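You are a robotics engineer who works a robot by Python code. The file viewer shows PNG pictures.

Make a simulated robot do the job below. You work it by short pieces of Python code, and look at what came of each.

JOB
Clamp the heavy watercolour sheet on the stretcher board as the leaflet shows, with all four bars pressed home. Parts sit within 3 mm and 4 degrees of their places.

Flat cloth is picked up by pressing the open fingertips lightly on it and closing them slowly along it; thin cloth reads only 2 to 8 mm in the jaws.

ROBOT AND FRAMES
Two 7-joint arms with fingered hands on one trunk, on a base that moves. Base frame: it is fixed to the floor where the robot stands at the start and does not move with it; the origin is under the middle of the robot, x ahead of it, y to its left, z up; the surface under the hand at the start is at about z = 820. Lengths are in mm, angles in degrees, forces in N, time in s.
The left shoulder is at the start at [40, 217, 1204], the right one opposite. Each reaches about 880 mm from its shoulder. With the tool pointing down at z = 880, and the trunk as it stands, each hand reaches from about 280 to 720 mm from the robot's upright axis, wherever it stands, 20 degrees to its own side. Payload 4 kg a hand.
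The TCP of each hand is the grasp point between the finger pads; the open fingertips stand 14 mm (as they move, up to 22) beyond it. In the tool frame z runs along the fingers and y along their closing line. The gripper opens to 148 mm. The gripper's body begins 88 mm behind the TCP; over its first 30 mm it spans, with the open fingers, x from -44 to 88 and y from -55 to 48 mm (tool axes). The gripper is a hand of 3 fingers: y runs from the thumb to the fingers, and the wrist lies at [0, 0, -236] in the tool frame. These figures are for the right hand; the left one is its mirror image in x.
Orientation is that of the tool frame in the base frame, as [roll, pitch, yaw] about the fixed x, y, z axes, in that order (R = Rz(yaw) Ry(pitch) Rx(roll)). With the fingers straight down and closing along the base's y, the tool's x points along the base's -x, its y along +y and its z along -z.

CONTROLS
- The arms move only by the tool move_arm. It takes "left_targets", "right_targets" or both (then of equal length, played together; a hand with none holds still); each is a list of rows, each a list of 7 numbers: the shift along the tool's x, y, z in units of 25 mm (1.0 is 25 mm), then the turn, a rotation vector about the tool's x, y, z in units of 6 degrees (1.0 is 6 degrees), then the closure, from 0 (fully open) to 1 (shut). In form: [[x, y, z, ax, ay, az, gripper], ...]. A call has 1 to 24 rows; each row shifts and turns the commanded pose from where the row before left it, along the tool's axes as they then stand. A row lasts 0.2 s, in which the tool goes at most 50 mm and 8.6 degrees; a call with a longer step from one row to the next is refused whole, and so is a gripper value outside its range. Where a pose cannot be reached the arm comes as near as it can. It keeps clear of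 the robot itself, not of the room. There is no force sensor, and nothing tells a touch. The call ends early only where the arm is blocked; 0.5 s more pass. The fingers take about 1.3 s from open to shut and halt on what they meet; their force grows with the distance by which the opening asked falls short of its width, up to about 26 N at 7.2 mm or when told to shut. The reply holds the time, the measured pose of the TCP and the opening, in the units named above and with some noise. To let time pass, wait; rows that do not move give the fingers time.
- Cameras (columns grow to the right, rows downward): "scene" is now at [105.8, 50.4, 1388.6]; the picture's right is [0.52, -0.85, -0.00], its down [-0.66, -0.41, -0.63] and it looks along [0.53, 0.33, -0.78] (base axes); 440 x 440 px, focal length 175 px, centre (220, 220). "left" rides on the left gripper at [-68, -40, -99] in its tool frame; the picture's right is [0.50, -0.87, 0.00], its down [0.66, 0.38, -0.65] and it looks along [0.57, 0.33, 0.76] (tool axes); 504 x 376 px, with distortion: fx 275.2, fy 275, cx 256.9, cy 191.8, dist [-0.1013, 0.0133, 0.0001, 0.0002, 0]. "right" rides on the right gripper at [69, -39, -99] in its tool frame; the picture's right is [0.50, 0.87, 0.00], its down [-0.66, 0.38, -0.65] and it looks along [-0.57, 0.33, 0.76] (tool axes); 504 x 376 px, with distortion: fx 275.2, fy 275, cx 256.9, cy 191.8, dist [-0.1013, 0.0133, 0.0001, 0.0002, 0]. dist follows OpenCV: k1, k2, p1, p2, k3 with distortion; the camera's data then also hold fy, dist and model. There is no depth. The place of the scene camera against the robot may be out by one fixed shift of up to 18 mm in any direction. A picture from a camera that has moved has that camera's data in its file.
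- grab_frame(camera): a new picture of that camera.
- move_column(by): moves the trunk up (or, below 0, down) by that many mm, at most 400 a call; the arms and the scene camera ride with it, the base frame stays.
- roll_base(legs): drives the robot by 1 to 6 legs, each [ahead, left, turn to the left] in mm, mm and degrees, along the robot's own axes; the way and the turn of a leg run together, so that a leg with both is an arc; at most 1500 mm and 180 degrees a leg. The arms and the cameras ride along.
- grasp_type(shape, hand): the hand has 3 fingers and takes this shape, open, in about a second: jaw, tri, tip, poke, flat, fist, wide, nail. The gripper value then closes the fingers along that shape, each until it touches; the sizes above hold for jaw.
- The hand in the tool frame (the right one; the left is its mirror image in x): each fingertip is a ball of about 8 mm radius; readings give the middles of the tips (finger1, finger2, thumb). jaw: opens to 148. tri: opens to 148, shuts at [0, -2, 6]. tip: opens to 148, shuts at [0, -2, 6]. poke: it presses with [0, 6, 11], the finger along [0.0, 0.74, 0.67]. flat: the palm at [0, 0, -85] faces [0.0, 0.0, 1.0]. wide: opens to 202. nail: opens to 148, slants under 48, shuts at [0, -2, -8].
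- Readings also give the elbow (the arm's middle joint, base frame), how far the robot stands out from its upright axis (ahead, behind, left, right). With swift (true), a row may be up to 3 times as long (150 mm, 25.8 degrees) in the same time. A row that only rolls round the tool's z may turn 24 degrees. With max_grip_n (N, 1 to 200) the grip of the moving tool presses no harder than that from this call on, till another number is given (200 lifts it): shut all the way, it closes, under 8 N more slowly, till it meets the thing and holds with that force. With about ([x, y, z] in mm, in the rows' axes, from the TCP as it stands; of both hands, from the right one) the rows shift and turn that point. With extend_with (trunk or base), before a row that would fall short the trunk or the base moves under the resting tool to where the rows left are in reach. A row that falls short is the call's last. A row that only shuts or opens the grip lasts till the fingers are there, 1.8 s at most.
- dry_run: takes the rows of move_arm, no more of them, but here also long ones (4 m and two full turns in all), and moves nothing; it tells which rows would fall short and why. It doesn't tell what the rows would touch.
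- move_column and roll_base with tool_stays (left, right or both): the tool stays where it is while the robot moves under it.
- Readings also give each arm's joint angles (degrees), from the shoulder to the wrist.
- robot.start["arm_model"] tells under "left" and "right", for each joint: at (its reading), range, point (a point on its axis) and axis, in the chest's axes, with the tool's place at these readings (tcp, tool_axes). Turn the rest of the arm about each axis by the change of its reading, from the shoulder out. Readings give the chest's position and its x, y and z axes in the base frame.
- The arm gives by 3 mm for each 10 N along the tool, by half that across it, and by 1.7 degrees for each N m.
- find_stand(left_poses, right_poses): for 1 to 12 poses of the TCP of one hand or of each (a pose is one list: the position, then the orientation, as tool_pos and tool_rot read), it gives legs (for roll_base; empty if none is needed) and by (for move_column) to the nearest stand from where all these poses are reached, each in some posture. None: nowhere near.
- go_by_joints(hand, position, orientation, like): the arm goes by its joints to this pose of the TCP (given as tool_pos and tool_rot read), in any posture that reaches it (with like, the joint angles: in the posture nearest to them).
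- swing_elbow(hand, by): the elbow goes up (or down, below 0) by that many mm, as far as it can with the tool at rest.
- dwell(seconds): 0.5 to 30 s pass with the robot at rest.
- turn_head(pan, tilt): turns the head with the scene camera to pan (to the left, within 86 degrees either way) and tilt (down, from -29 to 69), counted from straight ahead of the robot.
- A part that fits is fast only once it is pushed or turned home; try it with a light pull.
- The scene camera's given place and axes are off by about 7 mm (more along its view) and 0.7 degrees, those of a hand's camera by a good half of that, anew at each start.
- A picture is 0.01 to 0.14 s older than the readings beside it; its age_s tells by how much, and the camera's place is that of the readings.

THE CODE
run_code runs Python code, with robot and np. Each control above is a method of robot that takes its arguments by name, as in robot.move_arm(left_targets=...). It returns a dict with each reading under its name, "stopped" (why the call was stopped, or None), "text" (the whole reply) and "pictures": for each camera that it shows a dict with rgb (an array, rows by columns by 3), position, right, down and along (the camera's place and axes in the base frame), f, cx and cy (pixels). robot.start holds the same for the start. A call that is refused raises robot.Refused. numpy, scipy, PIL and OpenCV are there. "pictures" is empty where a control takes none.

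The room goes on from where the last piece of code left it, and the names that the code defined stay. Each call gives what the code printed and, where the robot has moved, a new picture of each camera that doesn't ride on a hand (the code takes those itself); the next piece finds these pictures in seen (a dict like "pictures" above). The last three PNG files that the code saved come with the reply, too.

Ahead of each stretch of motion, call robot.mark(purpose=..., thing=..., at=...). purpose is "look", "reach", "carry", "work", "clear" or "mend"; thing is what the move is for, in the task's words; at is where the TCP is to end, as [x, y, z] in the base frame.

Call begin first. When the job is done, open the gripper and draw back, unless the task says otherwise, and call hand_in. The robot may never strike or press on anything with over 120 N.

Request:
begin()

```text
The code runs in /workdir/runs/start0.
time: 0.0
left_tool_pos: [332.3, 511.0, 1104.6]
left_tool_rot: [-180.0, 0.0, 180.0]
left_width: 147.9
left_shape: jaw
left_fingertips: [[-71.1, 41.1, 5.7], [70.6, 40.9, 6.8], [0.0, -82.5, 5.2]]
left_joint angles: [97.1, 1.3, 70.2, 107.9, 26.7, 134.9, 107.4]
left_elbow: [400.0, 253.0, 1258.2]
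right_tool_pos: [520.3, 15.6, 1094.1]
right_tool_rot: [180.0, -0.2, 180.0]
right_width: 148.0
right_shape: jaw
right_fingertips: [[70.9, 41.3, 5.3], [-71.1, 40.7, 5.8], [-0.6, -81.7, 5.9]]
right_joint angles: [105.8, 7.8, -91.0, 77.0, -113.8, 115.9, 121.0]
right_elbow: [393.9, -237.1, 1305.0]
trunk travel left (down, up): [-375.0, 131.0]
robot x, y, heading: [-1.6, 3.8, -0.2]
stands out: [604.0, 276.0, 567.0, 298.0]
chest position: [6.6, 1.5, 1203.8]
chest axes: [[1.0, 0.0, -0.0049], [0.0, 1.0, -0.0012], [0.0049, 0.0012, 1.0]]
head pan, tilt: [31.6, 50.8]
at 0 s; pictures: scene
```

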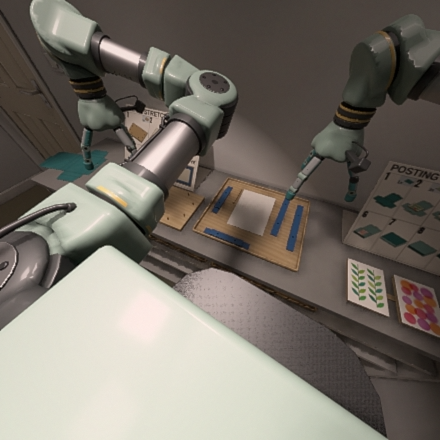

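```python
from PIL import Image
import cv2, json
print(robot.start.keys())
def save(p,name,scale=2):
    im=Image.fromarray(p['rgb']); im=im.resize((im.width*scale,im.height*scale),Image.LANCZOS); im.save(name)
P={}
for c in ['scene','left','right']:
    r=robot.grab_frame(camera=c)
    p=r['pictures'][c]; P[c]=p
    print(c,{k:v for k,v in p.items() if k!='rgb'})
    save(p,c+'.png',2 if c!='scene' else 3)
print(robot.start['arm_model'])
```

```text
dict_keys(['stopped', 'text', 'time', 'left_tool_pos', 'left_tool_rot', 'left_width', 'left_shape', 'left_fingertips', 'left_joint angles', 'left_elbow', 'right_tool_pos', 'right_tool_rot', 'right_width', 'right_shape', 'right_fingertips', 'right_joint angles', 'right_elbow', 'trunk travel left (down, up)', 'robot x, y, heading', 'stands out', 'chest position', 'chest axes', 'head pan, tilt', 'pictures', 'arm_model'])
scene {'position': array([ 105.8,   50.4, 1388.6]), 'right': array([ 0.5246, -0.8514, -0.0015]), 'down': array([-0.6626, -0.4071, -0.6286]), 'along': array([ 0.5346,  0.3308, -0.7777]), 'f': 174.9, 'cx': 220.0, 'cy': 220.0, 'age_s': 0.049}
left {'position': array([ 401.7,  469.8, 1204.2]), 'right': array([-0.5008, -0.8655, -0.0022]), 'down': array([-0.6552,  0.3774,  0.6545]), 'along': array([-0.5657,  0.3292, -0.7561]), 'f': 275.2, 'cx': 256.9, 'cy': 191.8, 'fy': 275.0, 'dist': array([-1.013e-01,  1.330e-02,  1.000e-04,  2.000e-04,  0.000e+00]), 'model': 'radial', 'age_s': 0.024}
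right {'position': array([ 453.2,  -26.1, 1193. ]), 'right': array([-0.4998,  0.8662,  0.0011]), 'down': array([0.6568, 0.378 , 0.6524]), 'along': array([ 0.5646,  0.3268, -0.7579]), 'f': 275.2, 'cx': 256.9, 'cy': 191.8, 'fy': 275.0, 'dist': array([-1.013e-01,  1.330e-02,  1.000e-04,  2.000e-04,  0.000e+00]), 'model': 'radial', 'age_s': 0.038}
{'left': {'at': [97.09, 1.33, 70.24, 107.89, 26.72, 134.9, 107.41], 'range': [[-66.0, 170.0], [-23.0, 147.0], [-147.0, 147.0], [2.0, 144.0], [-164.0, 164.0], [-164.0, 164.0], [-172.0, 172.0]], 'point': [[34.1, 145.0, 1.2], [34.1, 215.1, 1.3], [142.8, 217.6, 15.3], [394.3, 251.8, 58.2], [389.5, 340.1, 89.6], [320.2, 507.8, 142.1], [320.7, 507.9, 87.1]], 'axis': [[0.0, -1.0, -0.0012], [-0.1283, -0.0012, 0.9917], [-0.9915, -0.0231, -0.1283], [-0.113, -0.3391, 0.934], [0.3665, -0.8879, -0.278], [-0.2636, -0.8274, 0.4959], [-0.0089, -0.0024, 1.0]], 'slides': [False, False, False, False, False, False, False], 'tcp': [322.3, 508.3, -93.5], 'tool_axes': [[-1.0, 0.0001, -0.0089], [0.0, 1.0, 0.0023], [0.0089, 0.0024, -1.0]]}, 'right': {'at': [105.81, 7.77, -91.04, 76.95, -113.78, 115.95, 120.98], 'range': [[-66.0, 170.0], [-23.0, 147.0], [-147.0, 147.0], [2.0, 144.0], [-164.0, 164.0], [-164.0, 164.0], [-172.0, 172.0]], 'point': [[34.1, -147.9, 0.8], [34.1, -218.0, 0.7], [138.4, -232.9, 30.8], [385.9, -237.8, 101.6], [443.6, -165.4, 116.9], [509.1, 11.1, 132.5], [509.5, 11.2, 77.5]], 'axis': [[0.0, -1.0, -0.0012], [0.2772, 0.0012, -0.9608], [0.952, -0.1356, 0.2745], [-0.2748, 0.0169, 0.9614], [0.3464, 0.9344, 0.0826], [-0.4415, 0.7433, -0.5025], [0.0084, 0.0019, -1.0]], 'slides': [False, False, False, False, False, False, False], 'tcp': [511.0, 11.6, -103.2], 'tool_axes': [[-1.0, 0.0001, -0.0084], [0.0, 1.0, 0.0019], [0.0084, 0.0019, -1.0]]}}
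at 0 s; pictures: scene.png, left.png, right.png
```

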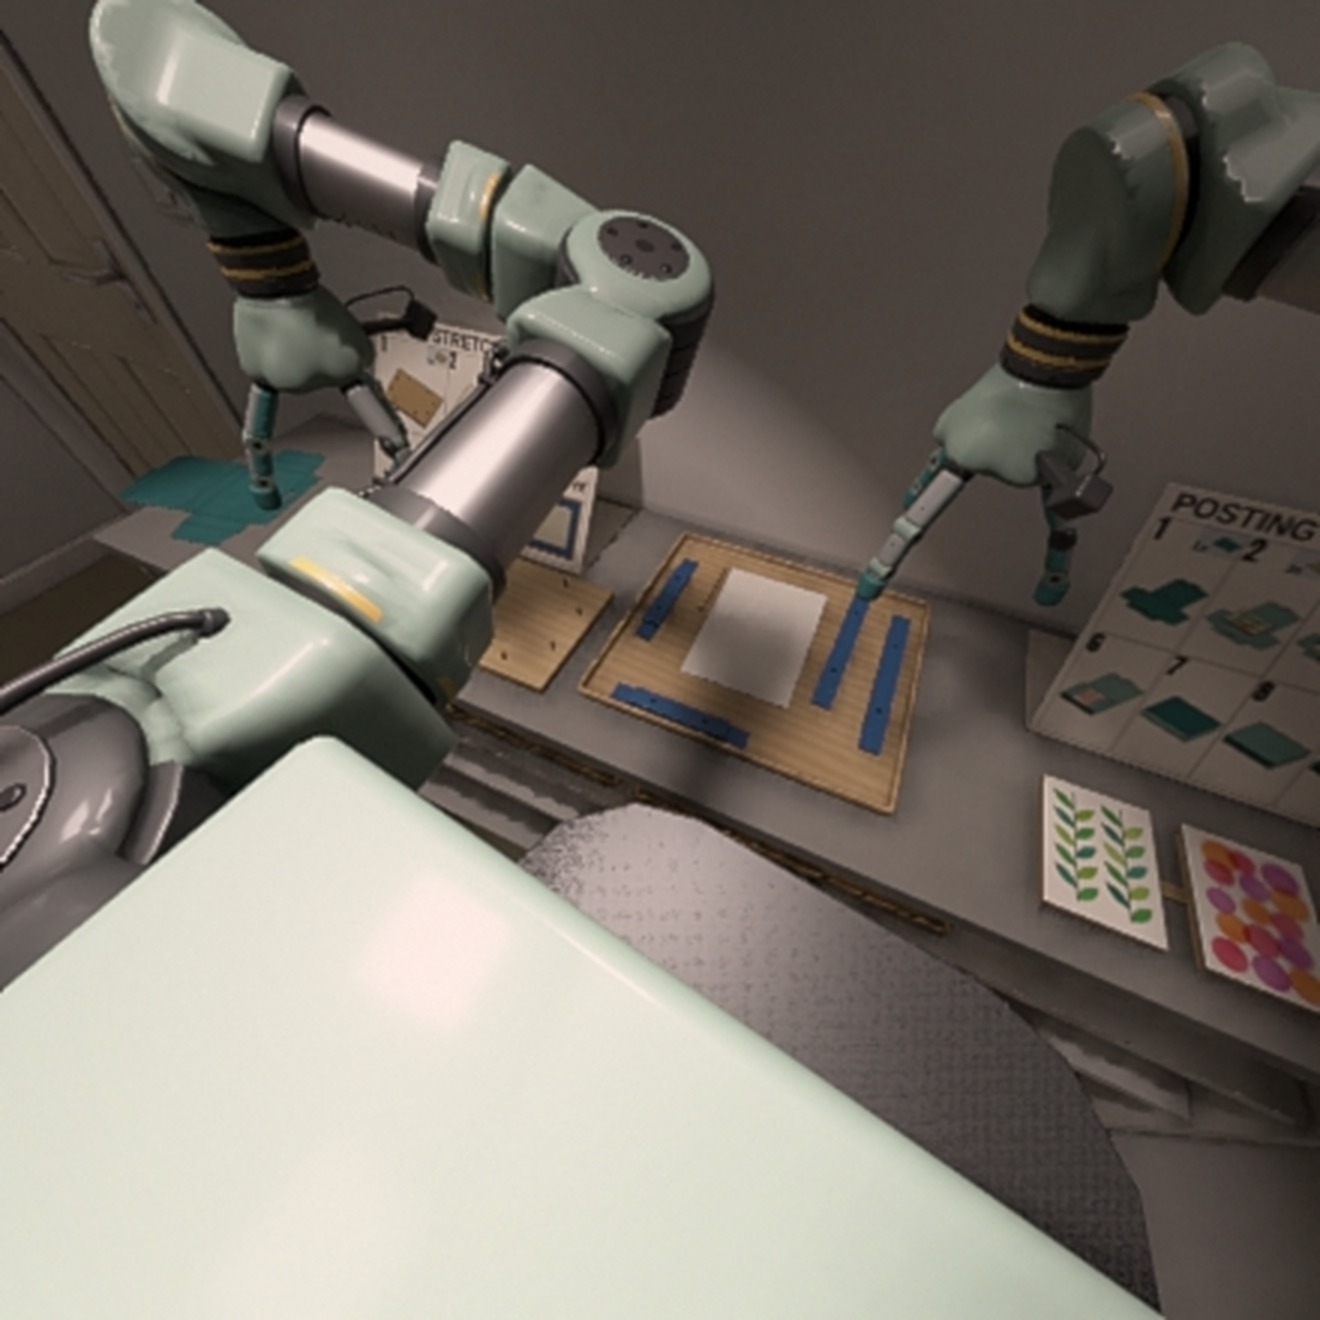

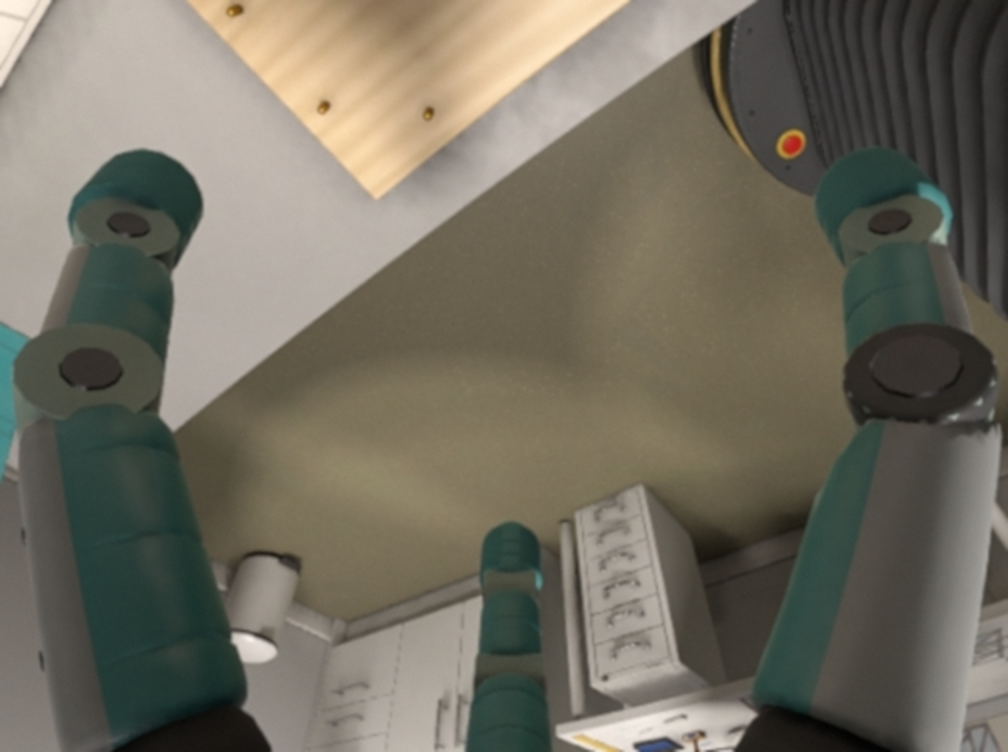

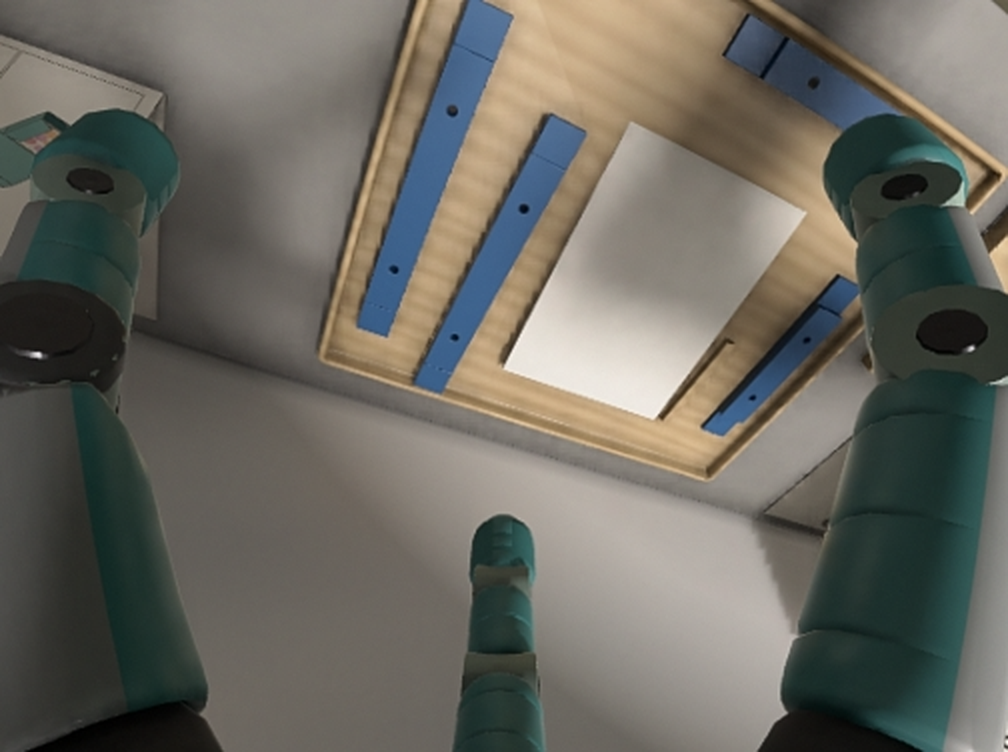

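```python
from scipy.spatial.transform import Rotation as Ro
from PIL import ImageDraw
def proj(p,X):
    X=np.asarray(X,float); d=X-np.array(p['position'])
    x=d@p['right']; y=d@p['down']; z=d@p['along']
    z=np.where(z>1,z,np.nan)
    x=x/z;y=y/z
    if 'dist' in p:
        k1,k2,p1,p2,k3=p['dist']; r2=x*x+y*y
        r2=np.where(r2<3.5,r2,np.nan)
        s=1+k1*r2+k2*r2*r2
        x,y=x*s+2*p1*x*y+p2*(r2+2*x*x), y*s+p1*(r2+2*y*y)+2*p2*x*y
    return np.stack([p['cx']+p['f']*x,p['cy']+p.get('fy',p['f'])*y],-1)
def ray(p,u,v):
    if 'dist' in p:
        K=np.array([[p['f'],0,p['cx']],[0,p['fy'],p['cy']],[0,0,1]])
        x,y=cv2.undistortPointsIter(np.array([[[u,v]]],float),K,np.array(p['dist']),None,None,(3,50,1e-9))[0,0]
    else: x,y=(u-p['cx'])/p['f'],(v-p['cy'])/p['f']
    d=x*np.array(p['right'])+y*np.array(p['down'])+np.array(p['along'])
    return d/np.linalg.norm(d)
def unp(p,u,v,z):
    d=ray(p,u,v); o=np.array(p['position']); return o+d*(z-o[2])/d[2]
def ortho(p,z,x0,x1,y0,y1,s=2,name=None,grid=50):
    # picture: up = +x, left = +y
    xs=np.arange(x1,x0,-1/s); ys=np.arange(y1,y0,-1/s)
    Y,X=np.meshgrid(ys,xs); W=np.stack([X,Y,np.full_like(X,z)],-1)
    uv=np.nan_to_num(proj(p,W),nan=-10).astype(np.float32)
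    im=cv2.remap(p['rgb'],uv[...,0],uv[...,1],cv2.INTER_CUBIC)
    if name:
        I=Image.fromarray(im); D=ImageDraw.Draw(I)
        if grid:
            for x in range(int(np.ceil(x0/grid))*grid,int(x1)+1,grid):
                D.line([(0,(x1-x)*s),(12,(x1-x)*s)],fill='red'); D.text((14,(x1-x)*s-5),str(x),fill='red')
                for y in range(int(np.ceil(y0/grid))*grid,int(y1)+1,grid):
                    u,v=(y1-y)*s,(x1-x)*s; D.line([(u-3,v),(u+3,v)],fill='red');D.line([(u,v-3),(u,v+3)],fill='red')
            for y in range(int(np.ceil(y0/grid))*grid,int(y1)+1,grid):
                D.text(((y1-y)*s-8,2),str(y),fill='red')
        I.save(name)
    return im
P0=P
ortho(P['scene'],820,250,850,-350,800,1.2,'o1.png')
ortho(P['right'],820,300,800,-200,400,2,'o2.png')
ortho(P['left'],820,250,700,200,700,2,'o3.png')
```

```text
at 0 s; pictures: o1.png, o2.png, o3.png
```

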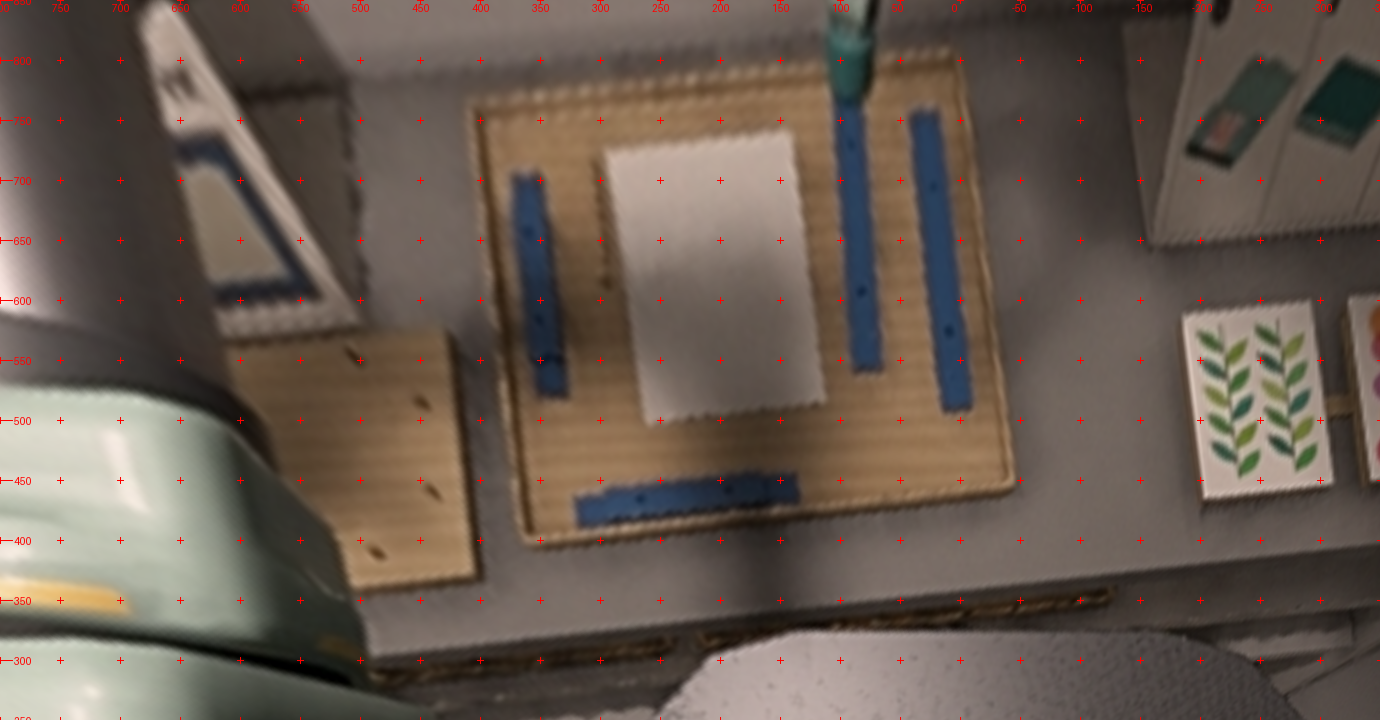

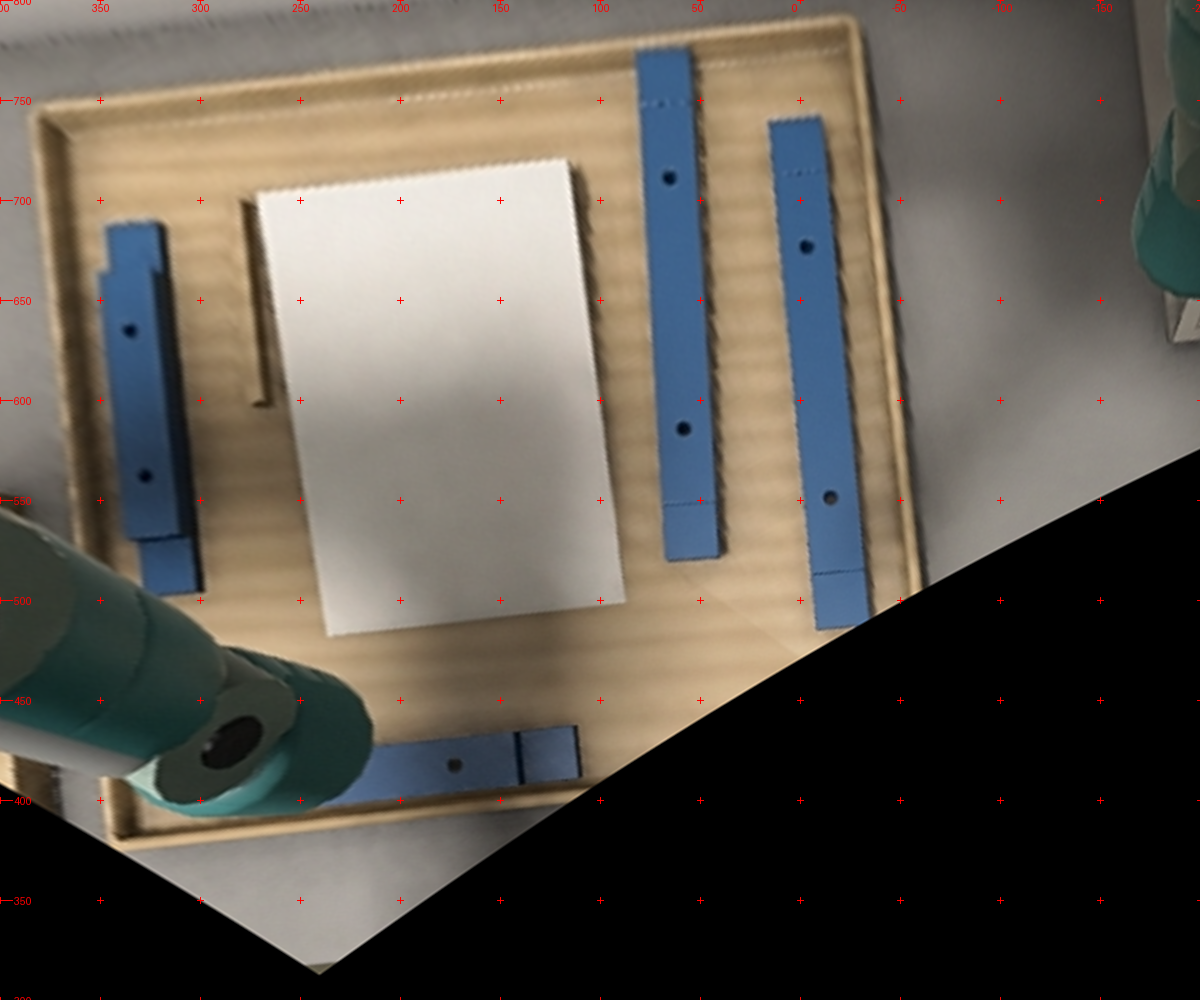

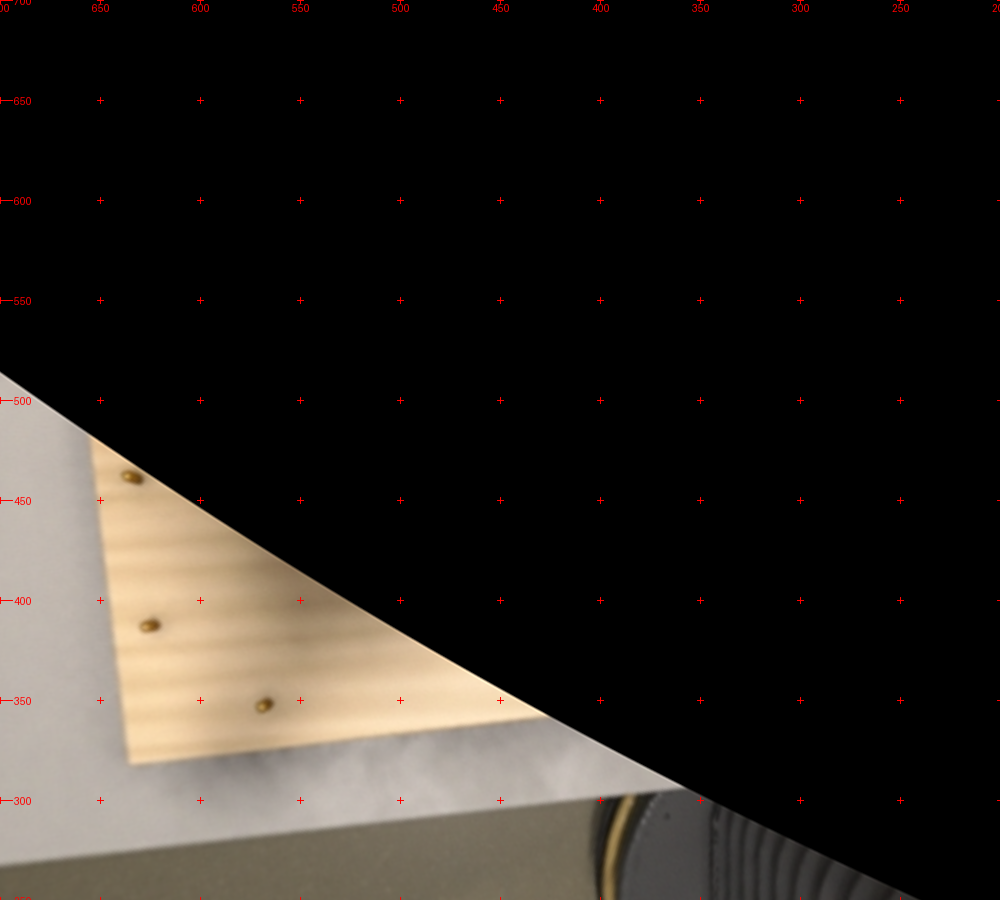

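```python
p=P0['scene']
for nm,(u,v) in {'BR':(582,572),'TL':(378,330),'Lmid':(376,480),'Tmid':(497,335)}.items():
    d=ray(p,u/3,v/3); o=p['position']
    print(nm,[ (o+d*(z-o[2])/d[2]).round() for z in (820,900,1000,1050,1100)])
ST=dict(robot.start)
def Rm(rpy): return Ro.from_euler('xyz',rpy,degrees=True).as_matrix()
def rpy(R): return Ro.from_matrix(R).as_euler('xyz',degrees=True)
def pose(h,st=None):
    st=st or ST
    return np.array(st[h+'_tool_pos'],float),Rm(st[h+'_tool_rot'])
def Rz(a): return Ro.from_euler('z',a,degrees=True).as_matrix()
RD=np.diag([-1.,1,-1])
def down(a): return Rz(a)@RD   # a = turn about base z from the start orientation
def rows_from(p0,R0,poses,grips):
    rows=[]
    for (p,R),g in zip(poses,grips):
        d=R0.T@(p-p0)/25; w=Ro.from_matrix(R0.T@R).as_rotvec(degrees=True)/6
        rows.append([*map(float,d),*map(float,w),float(g)]); p0,R0=p,R
    return rows
def seg(p0,R0,p1,R1,mm=45,deg=8,n=None):
    w=Ro.from_matrix(R0.T@R1).as_rotvec()
    if n is None: n=max(1,int(np.ceil(max(np.linalg.norm(p1-p0)/mm,np.degrees(np.linalg.norm(w))/deg))))
    return [(p0+(p1-p0)*t,R0@Ro.from_rotvec(w*t).as_matrix()) for t in np.arange(1,n+1)/n]
def show(r,h=None):
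    for k in ['stopped','time']+[f'{a}_{b}' for a in (['left','right'] if h is None else [h]) for b in ['tool_pos','tool_rot','width','fingertips','joint angles','elbow']]+['robot x, y, heading','chest position']:
        print(k,r.get(k),end='; ')
    print()
p0,R0=pose('left')
a=-135
R1=down(a)
look=np.array([np.cos(np.radians(150+a)),np.sin(np.radians(150+a)),0])
ax=np.cross([0,0,-1],look)
R1=Ro.from_rotvec(ax*np.radians(15)).as_matrix()@R1
p1=np.array([420,580,1060.])
print('cam',p1+R1@[-68,-40,-99],R1@[0.57,0.33,0.76])
ps=seg(p0,R0,p1,R1); rows=rows_from(p0,R0,ps,[0]*len(ps)); print(len(rows))
print(robot.dry_run(left_targets=rows)['text'])
```

```text
BR [array([586., 495., 820.]), array([519., 433., 900.]), array([ 434.,  354., 1000.]), array([ 392.,  315., 1050.]), array([ 350.,  276., 1100.])]
TL [array([1103., 1607.,  820.]), array([ 963., 1388.,  900.]), array([ 788., 1114., 1000.]), array([ 700.,  977., 1050.]), array([ 612.,  840., 1100.])]
Lmid [array([590., 994., 820.]), array([522., 861., 900.]), array([ 437.,  695., 1000.]), array([ 394.,  612., 1050.]), array([ 352.,  529., 1100.])]
Tmid [array([1252., 1293.,  820.]), array([1091., 1118.,  900.]), array([ 889.,  899., 1000.]), array([ 788.,  790., 1050.]), array([ 688.,  681., 1100.])]
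cam [ 321.47897505  554.26499968 1135.20849287] [ 0.80471838  0.21480745 -0.56363648]
17
every row is in reach
left fingertips at the last pose, as now bent (base frame): [[401.0, 500.0, 1046.0], [497.0, 600.0, 1077.0], [364.0, 638.0, 1046.0]]
at 0 s; pictures: scene
```

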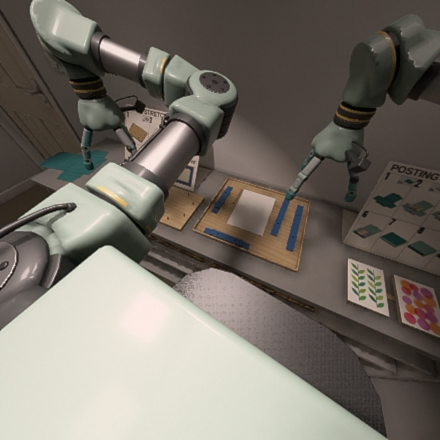

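```python
CMD={}
def upd(r):
    global ST
    for k,v in r.items():
        if k not in ('pictures','text'): ST[k]=v
    return r
def grab(c,name=None,s=2):
    r=robot.grab_frame(camera=c); upd(r); p=r['pictures'][c]
    p['tool']=None if c=='scene' else pose(c,r)
    if name: save(p,name,s)
    return p
a=-125
look=np.array([np.cos(np.radians(150+a)),np.sin(np.radians(150+a)),0])
ax=np.cross([0,0,-1],look)
R1=Ro.from_rotvec(ax*np.radians(15)).as_matrix()@down(a)
p1=np.array([410,580,1050.])
ps=seg(p0,R0,p1,R1); rows=rows_from(p0,R0,ps,[0]*len(ps))
robot.mark(purpose='look',thing='leaflet',at=p1.tolist())
r=upd(robot.move_arm(left_targets=rows)); show(r,'left')
L1=grab('left')
Image.fromarray(L1['rgb'][::-1,::-1]).resize((1512,1128),Image.LANCZOS).save('l.png')
```

```text
stopped None; time 4.5; left_tool_pos [411.1, 579.7, 1051.5]; left_tool_rot [172.6, -12.8, 55.9]; left_width 147.9; left_fingertips [[-71.1, 41.1, 5.7], [70.6, 40.9, 6.8], [0.0, -82.5, 5.2]]; left_joint angles [104.7, 4.6, 90.1, 100.3, 59.6, 100.6, 8.3]; left_elbow [390.0, 277.8, 1297.6]; robot x, y, heading [-1.6, 3.8, -0.2]; chest position [7.2, 1.3, 1200.9]; 
Traceback (most recent call last):
  File "code4", line 21, in <module>
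    L1=grab('left')
  File "code4", line 10, in grab
    p['tool']=None if c=='scene' else pose(c,r)
                                      ~~~~^^^^^
  File "code3", line 11, in pose
    return np.array(st[h+'_tool_pos'],float),Rm(st[h+'_tool_rot'])
                    ~~^^^^^^^^^^^^^^^
KeyError: 'left_tool_pos'
at 5 s; pictures: scene
```

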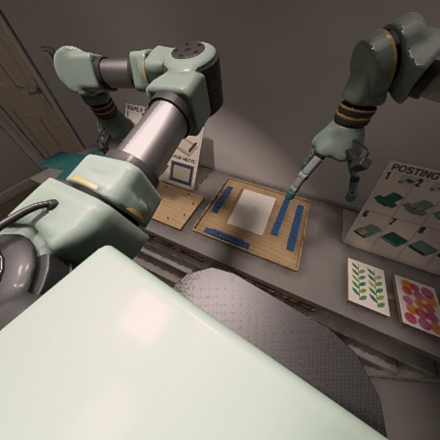

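```python
def grab(c,name=None,s=2):
    r=robot.grab_frame(camera=c); upd(r); p=r['pictures'][c]
    p['tool']=None if c=='scene' else pose(c)
    if name: save(p,name,s)
    return p
def grabavg(c,n=6):
    ps=[grab(c) for i in range(n)]
    p=dict(ps[-1]); p['rgb']=np.mean([q['rgb'].astype(float) for q in ps],0).round().astype(np.uint8)
    for k in ['position','right','down','along']: p[k]=np.mean([q[k] for q in ps],0)
    return p
def flip(p,name,s=3):
    im=Image.fromarray(p['rgb'][::-1,::-1]); im.resize((im.width*s,im.height*s),Image.LANCZOS).save(name)
r=robot.grab_frame(camera='left'); print(r.keys(), r['text'])
L1=grabavg('left'); flip(L1,'l.png')
```

```text
dict_keys(['stopped', 'text', 'taken', 'pictures']) taken
at 5 s; pictures: l.png
```

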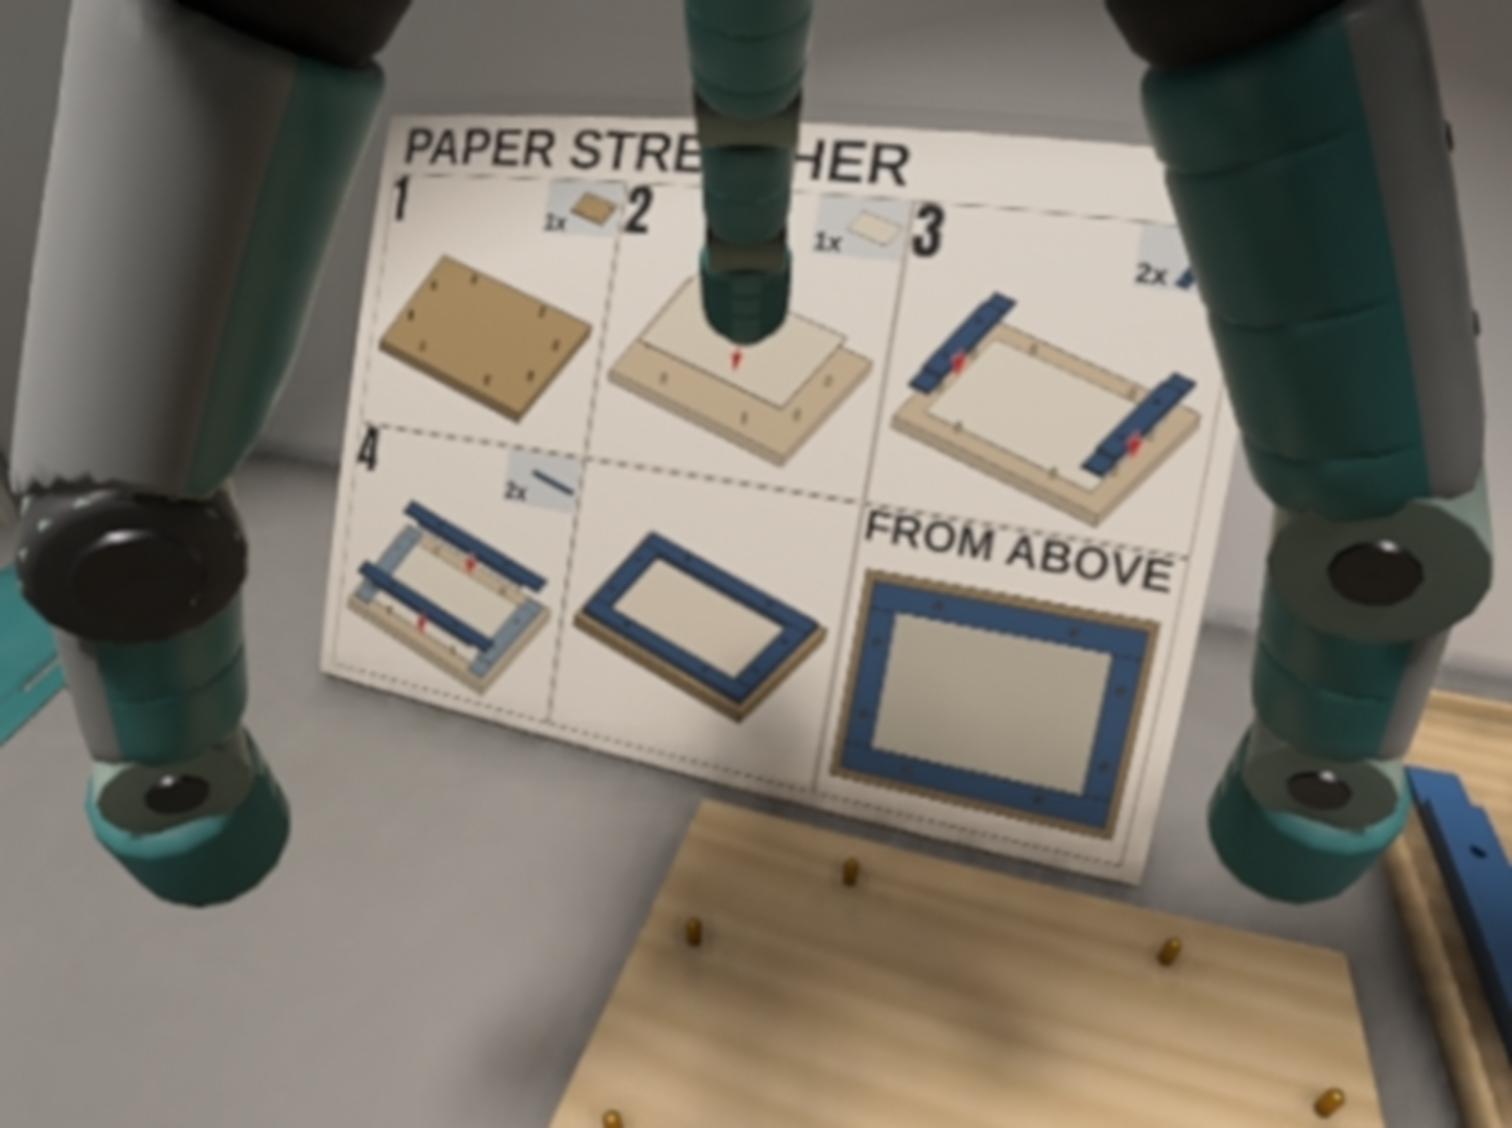

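```python
def crop(p,u0,v0,u1,v1,name,s=6,fl=False):
    a=p['rgb'][::-1,::-1] if fl else p['rgb']
    im=Image.fromarray(a[v0:v1,u0:u1]); im.resize((im.width*s,im.height*s),Image.BICUBIC).save(name)
crop(L1,190,60,420,290,'a.png',6,True)
ortho(L1,830,350,750,250,750,2.5,'b.png')
RR=grabavg('right')
crop(RR,160,0,504,250,'c.png',4)
```

```text
at 5 s; pictures: a.png, b.png, c.png
```

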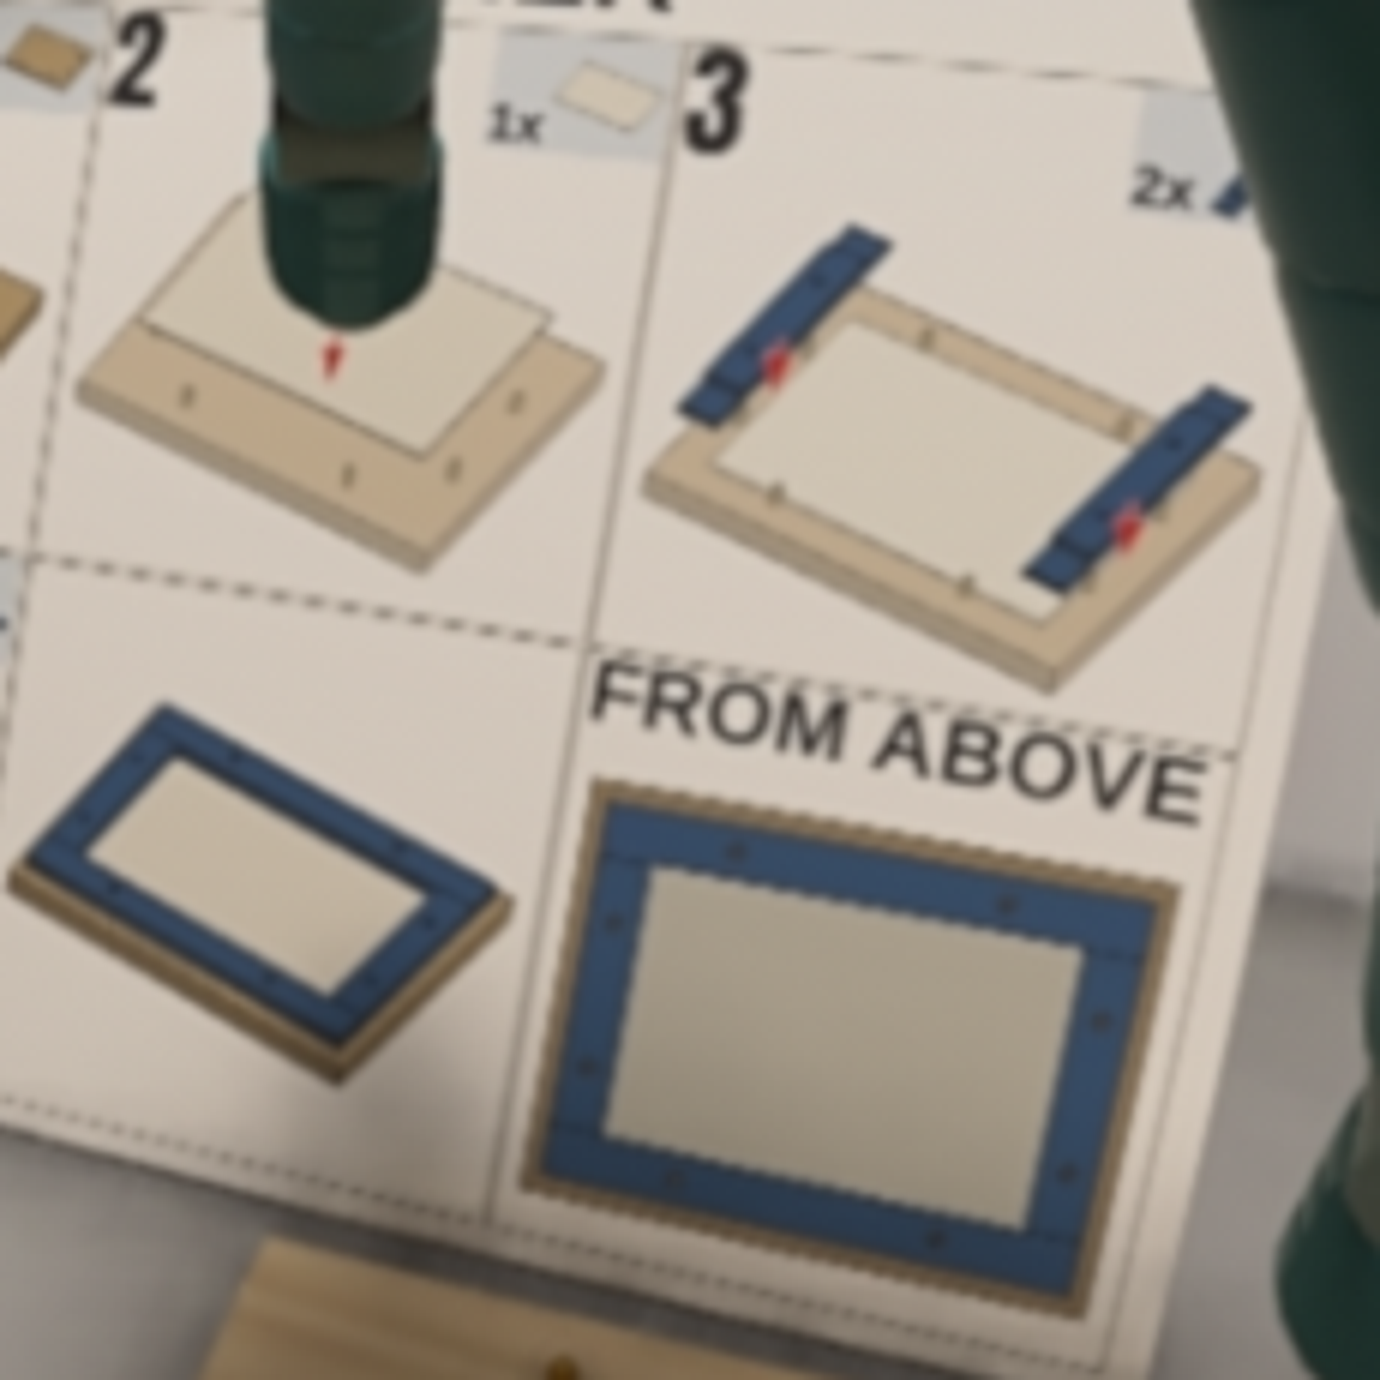

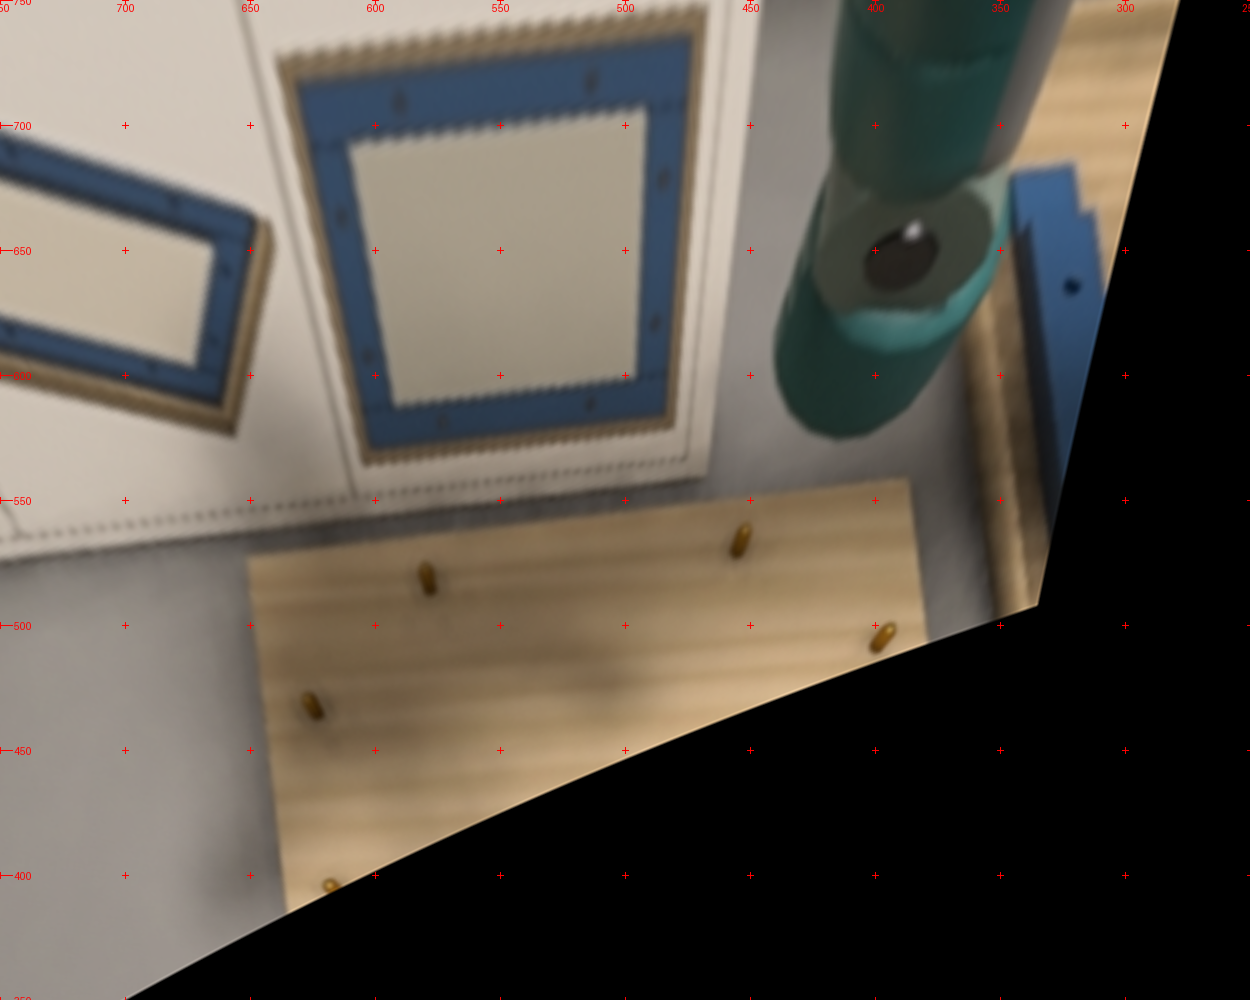

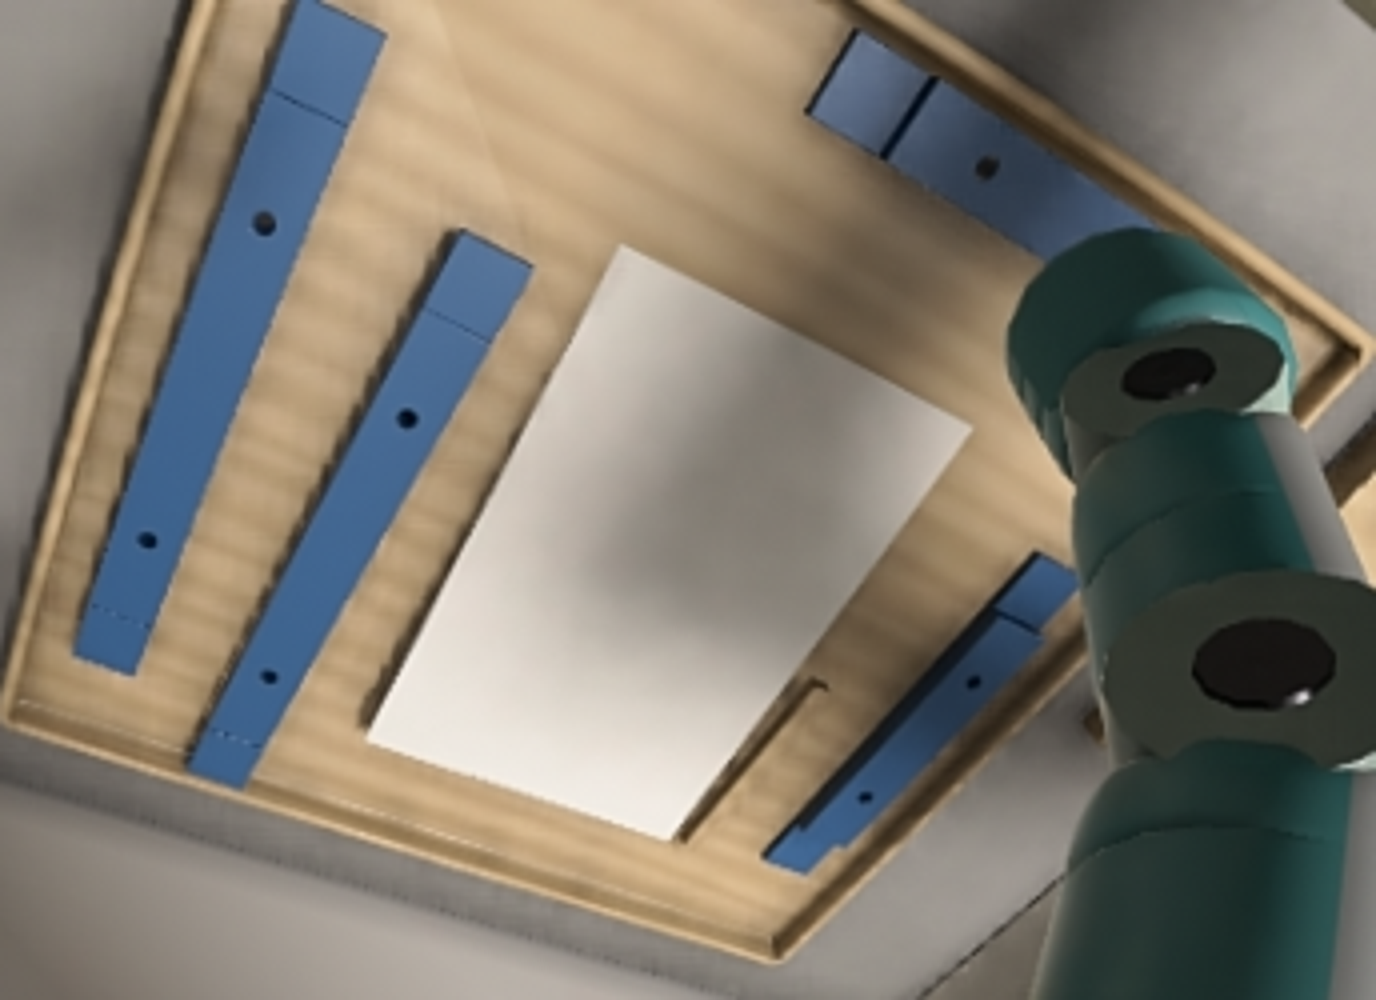

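```python
RR=grabavg('right',12)
crop(RR,235,130,400,250,'a.png',9)
SS=grabavg('scene',12)
crop(SS,190,170,315,275,'b.png',11)
```

```text
at 5 s; pictures: a.png, b.png
```

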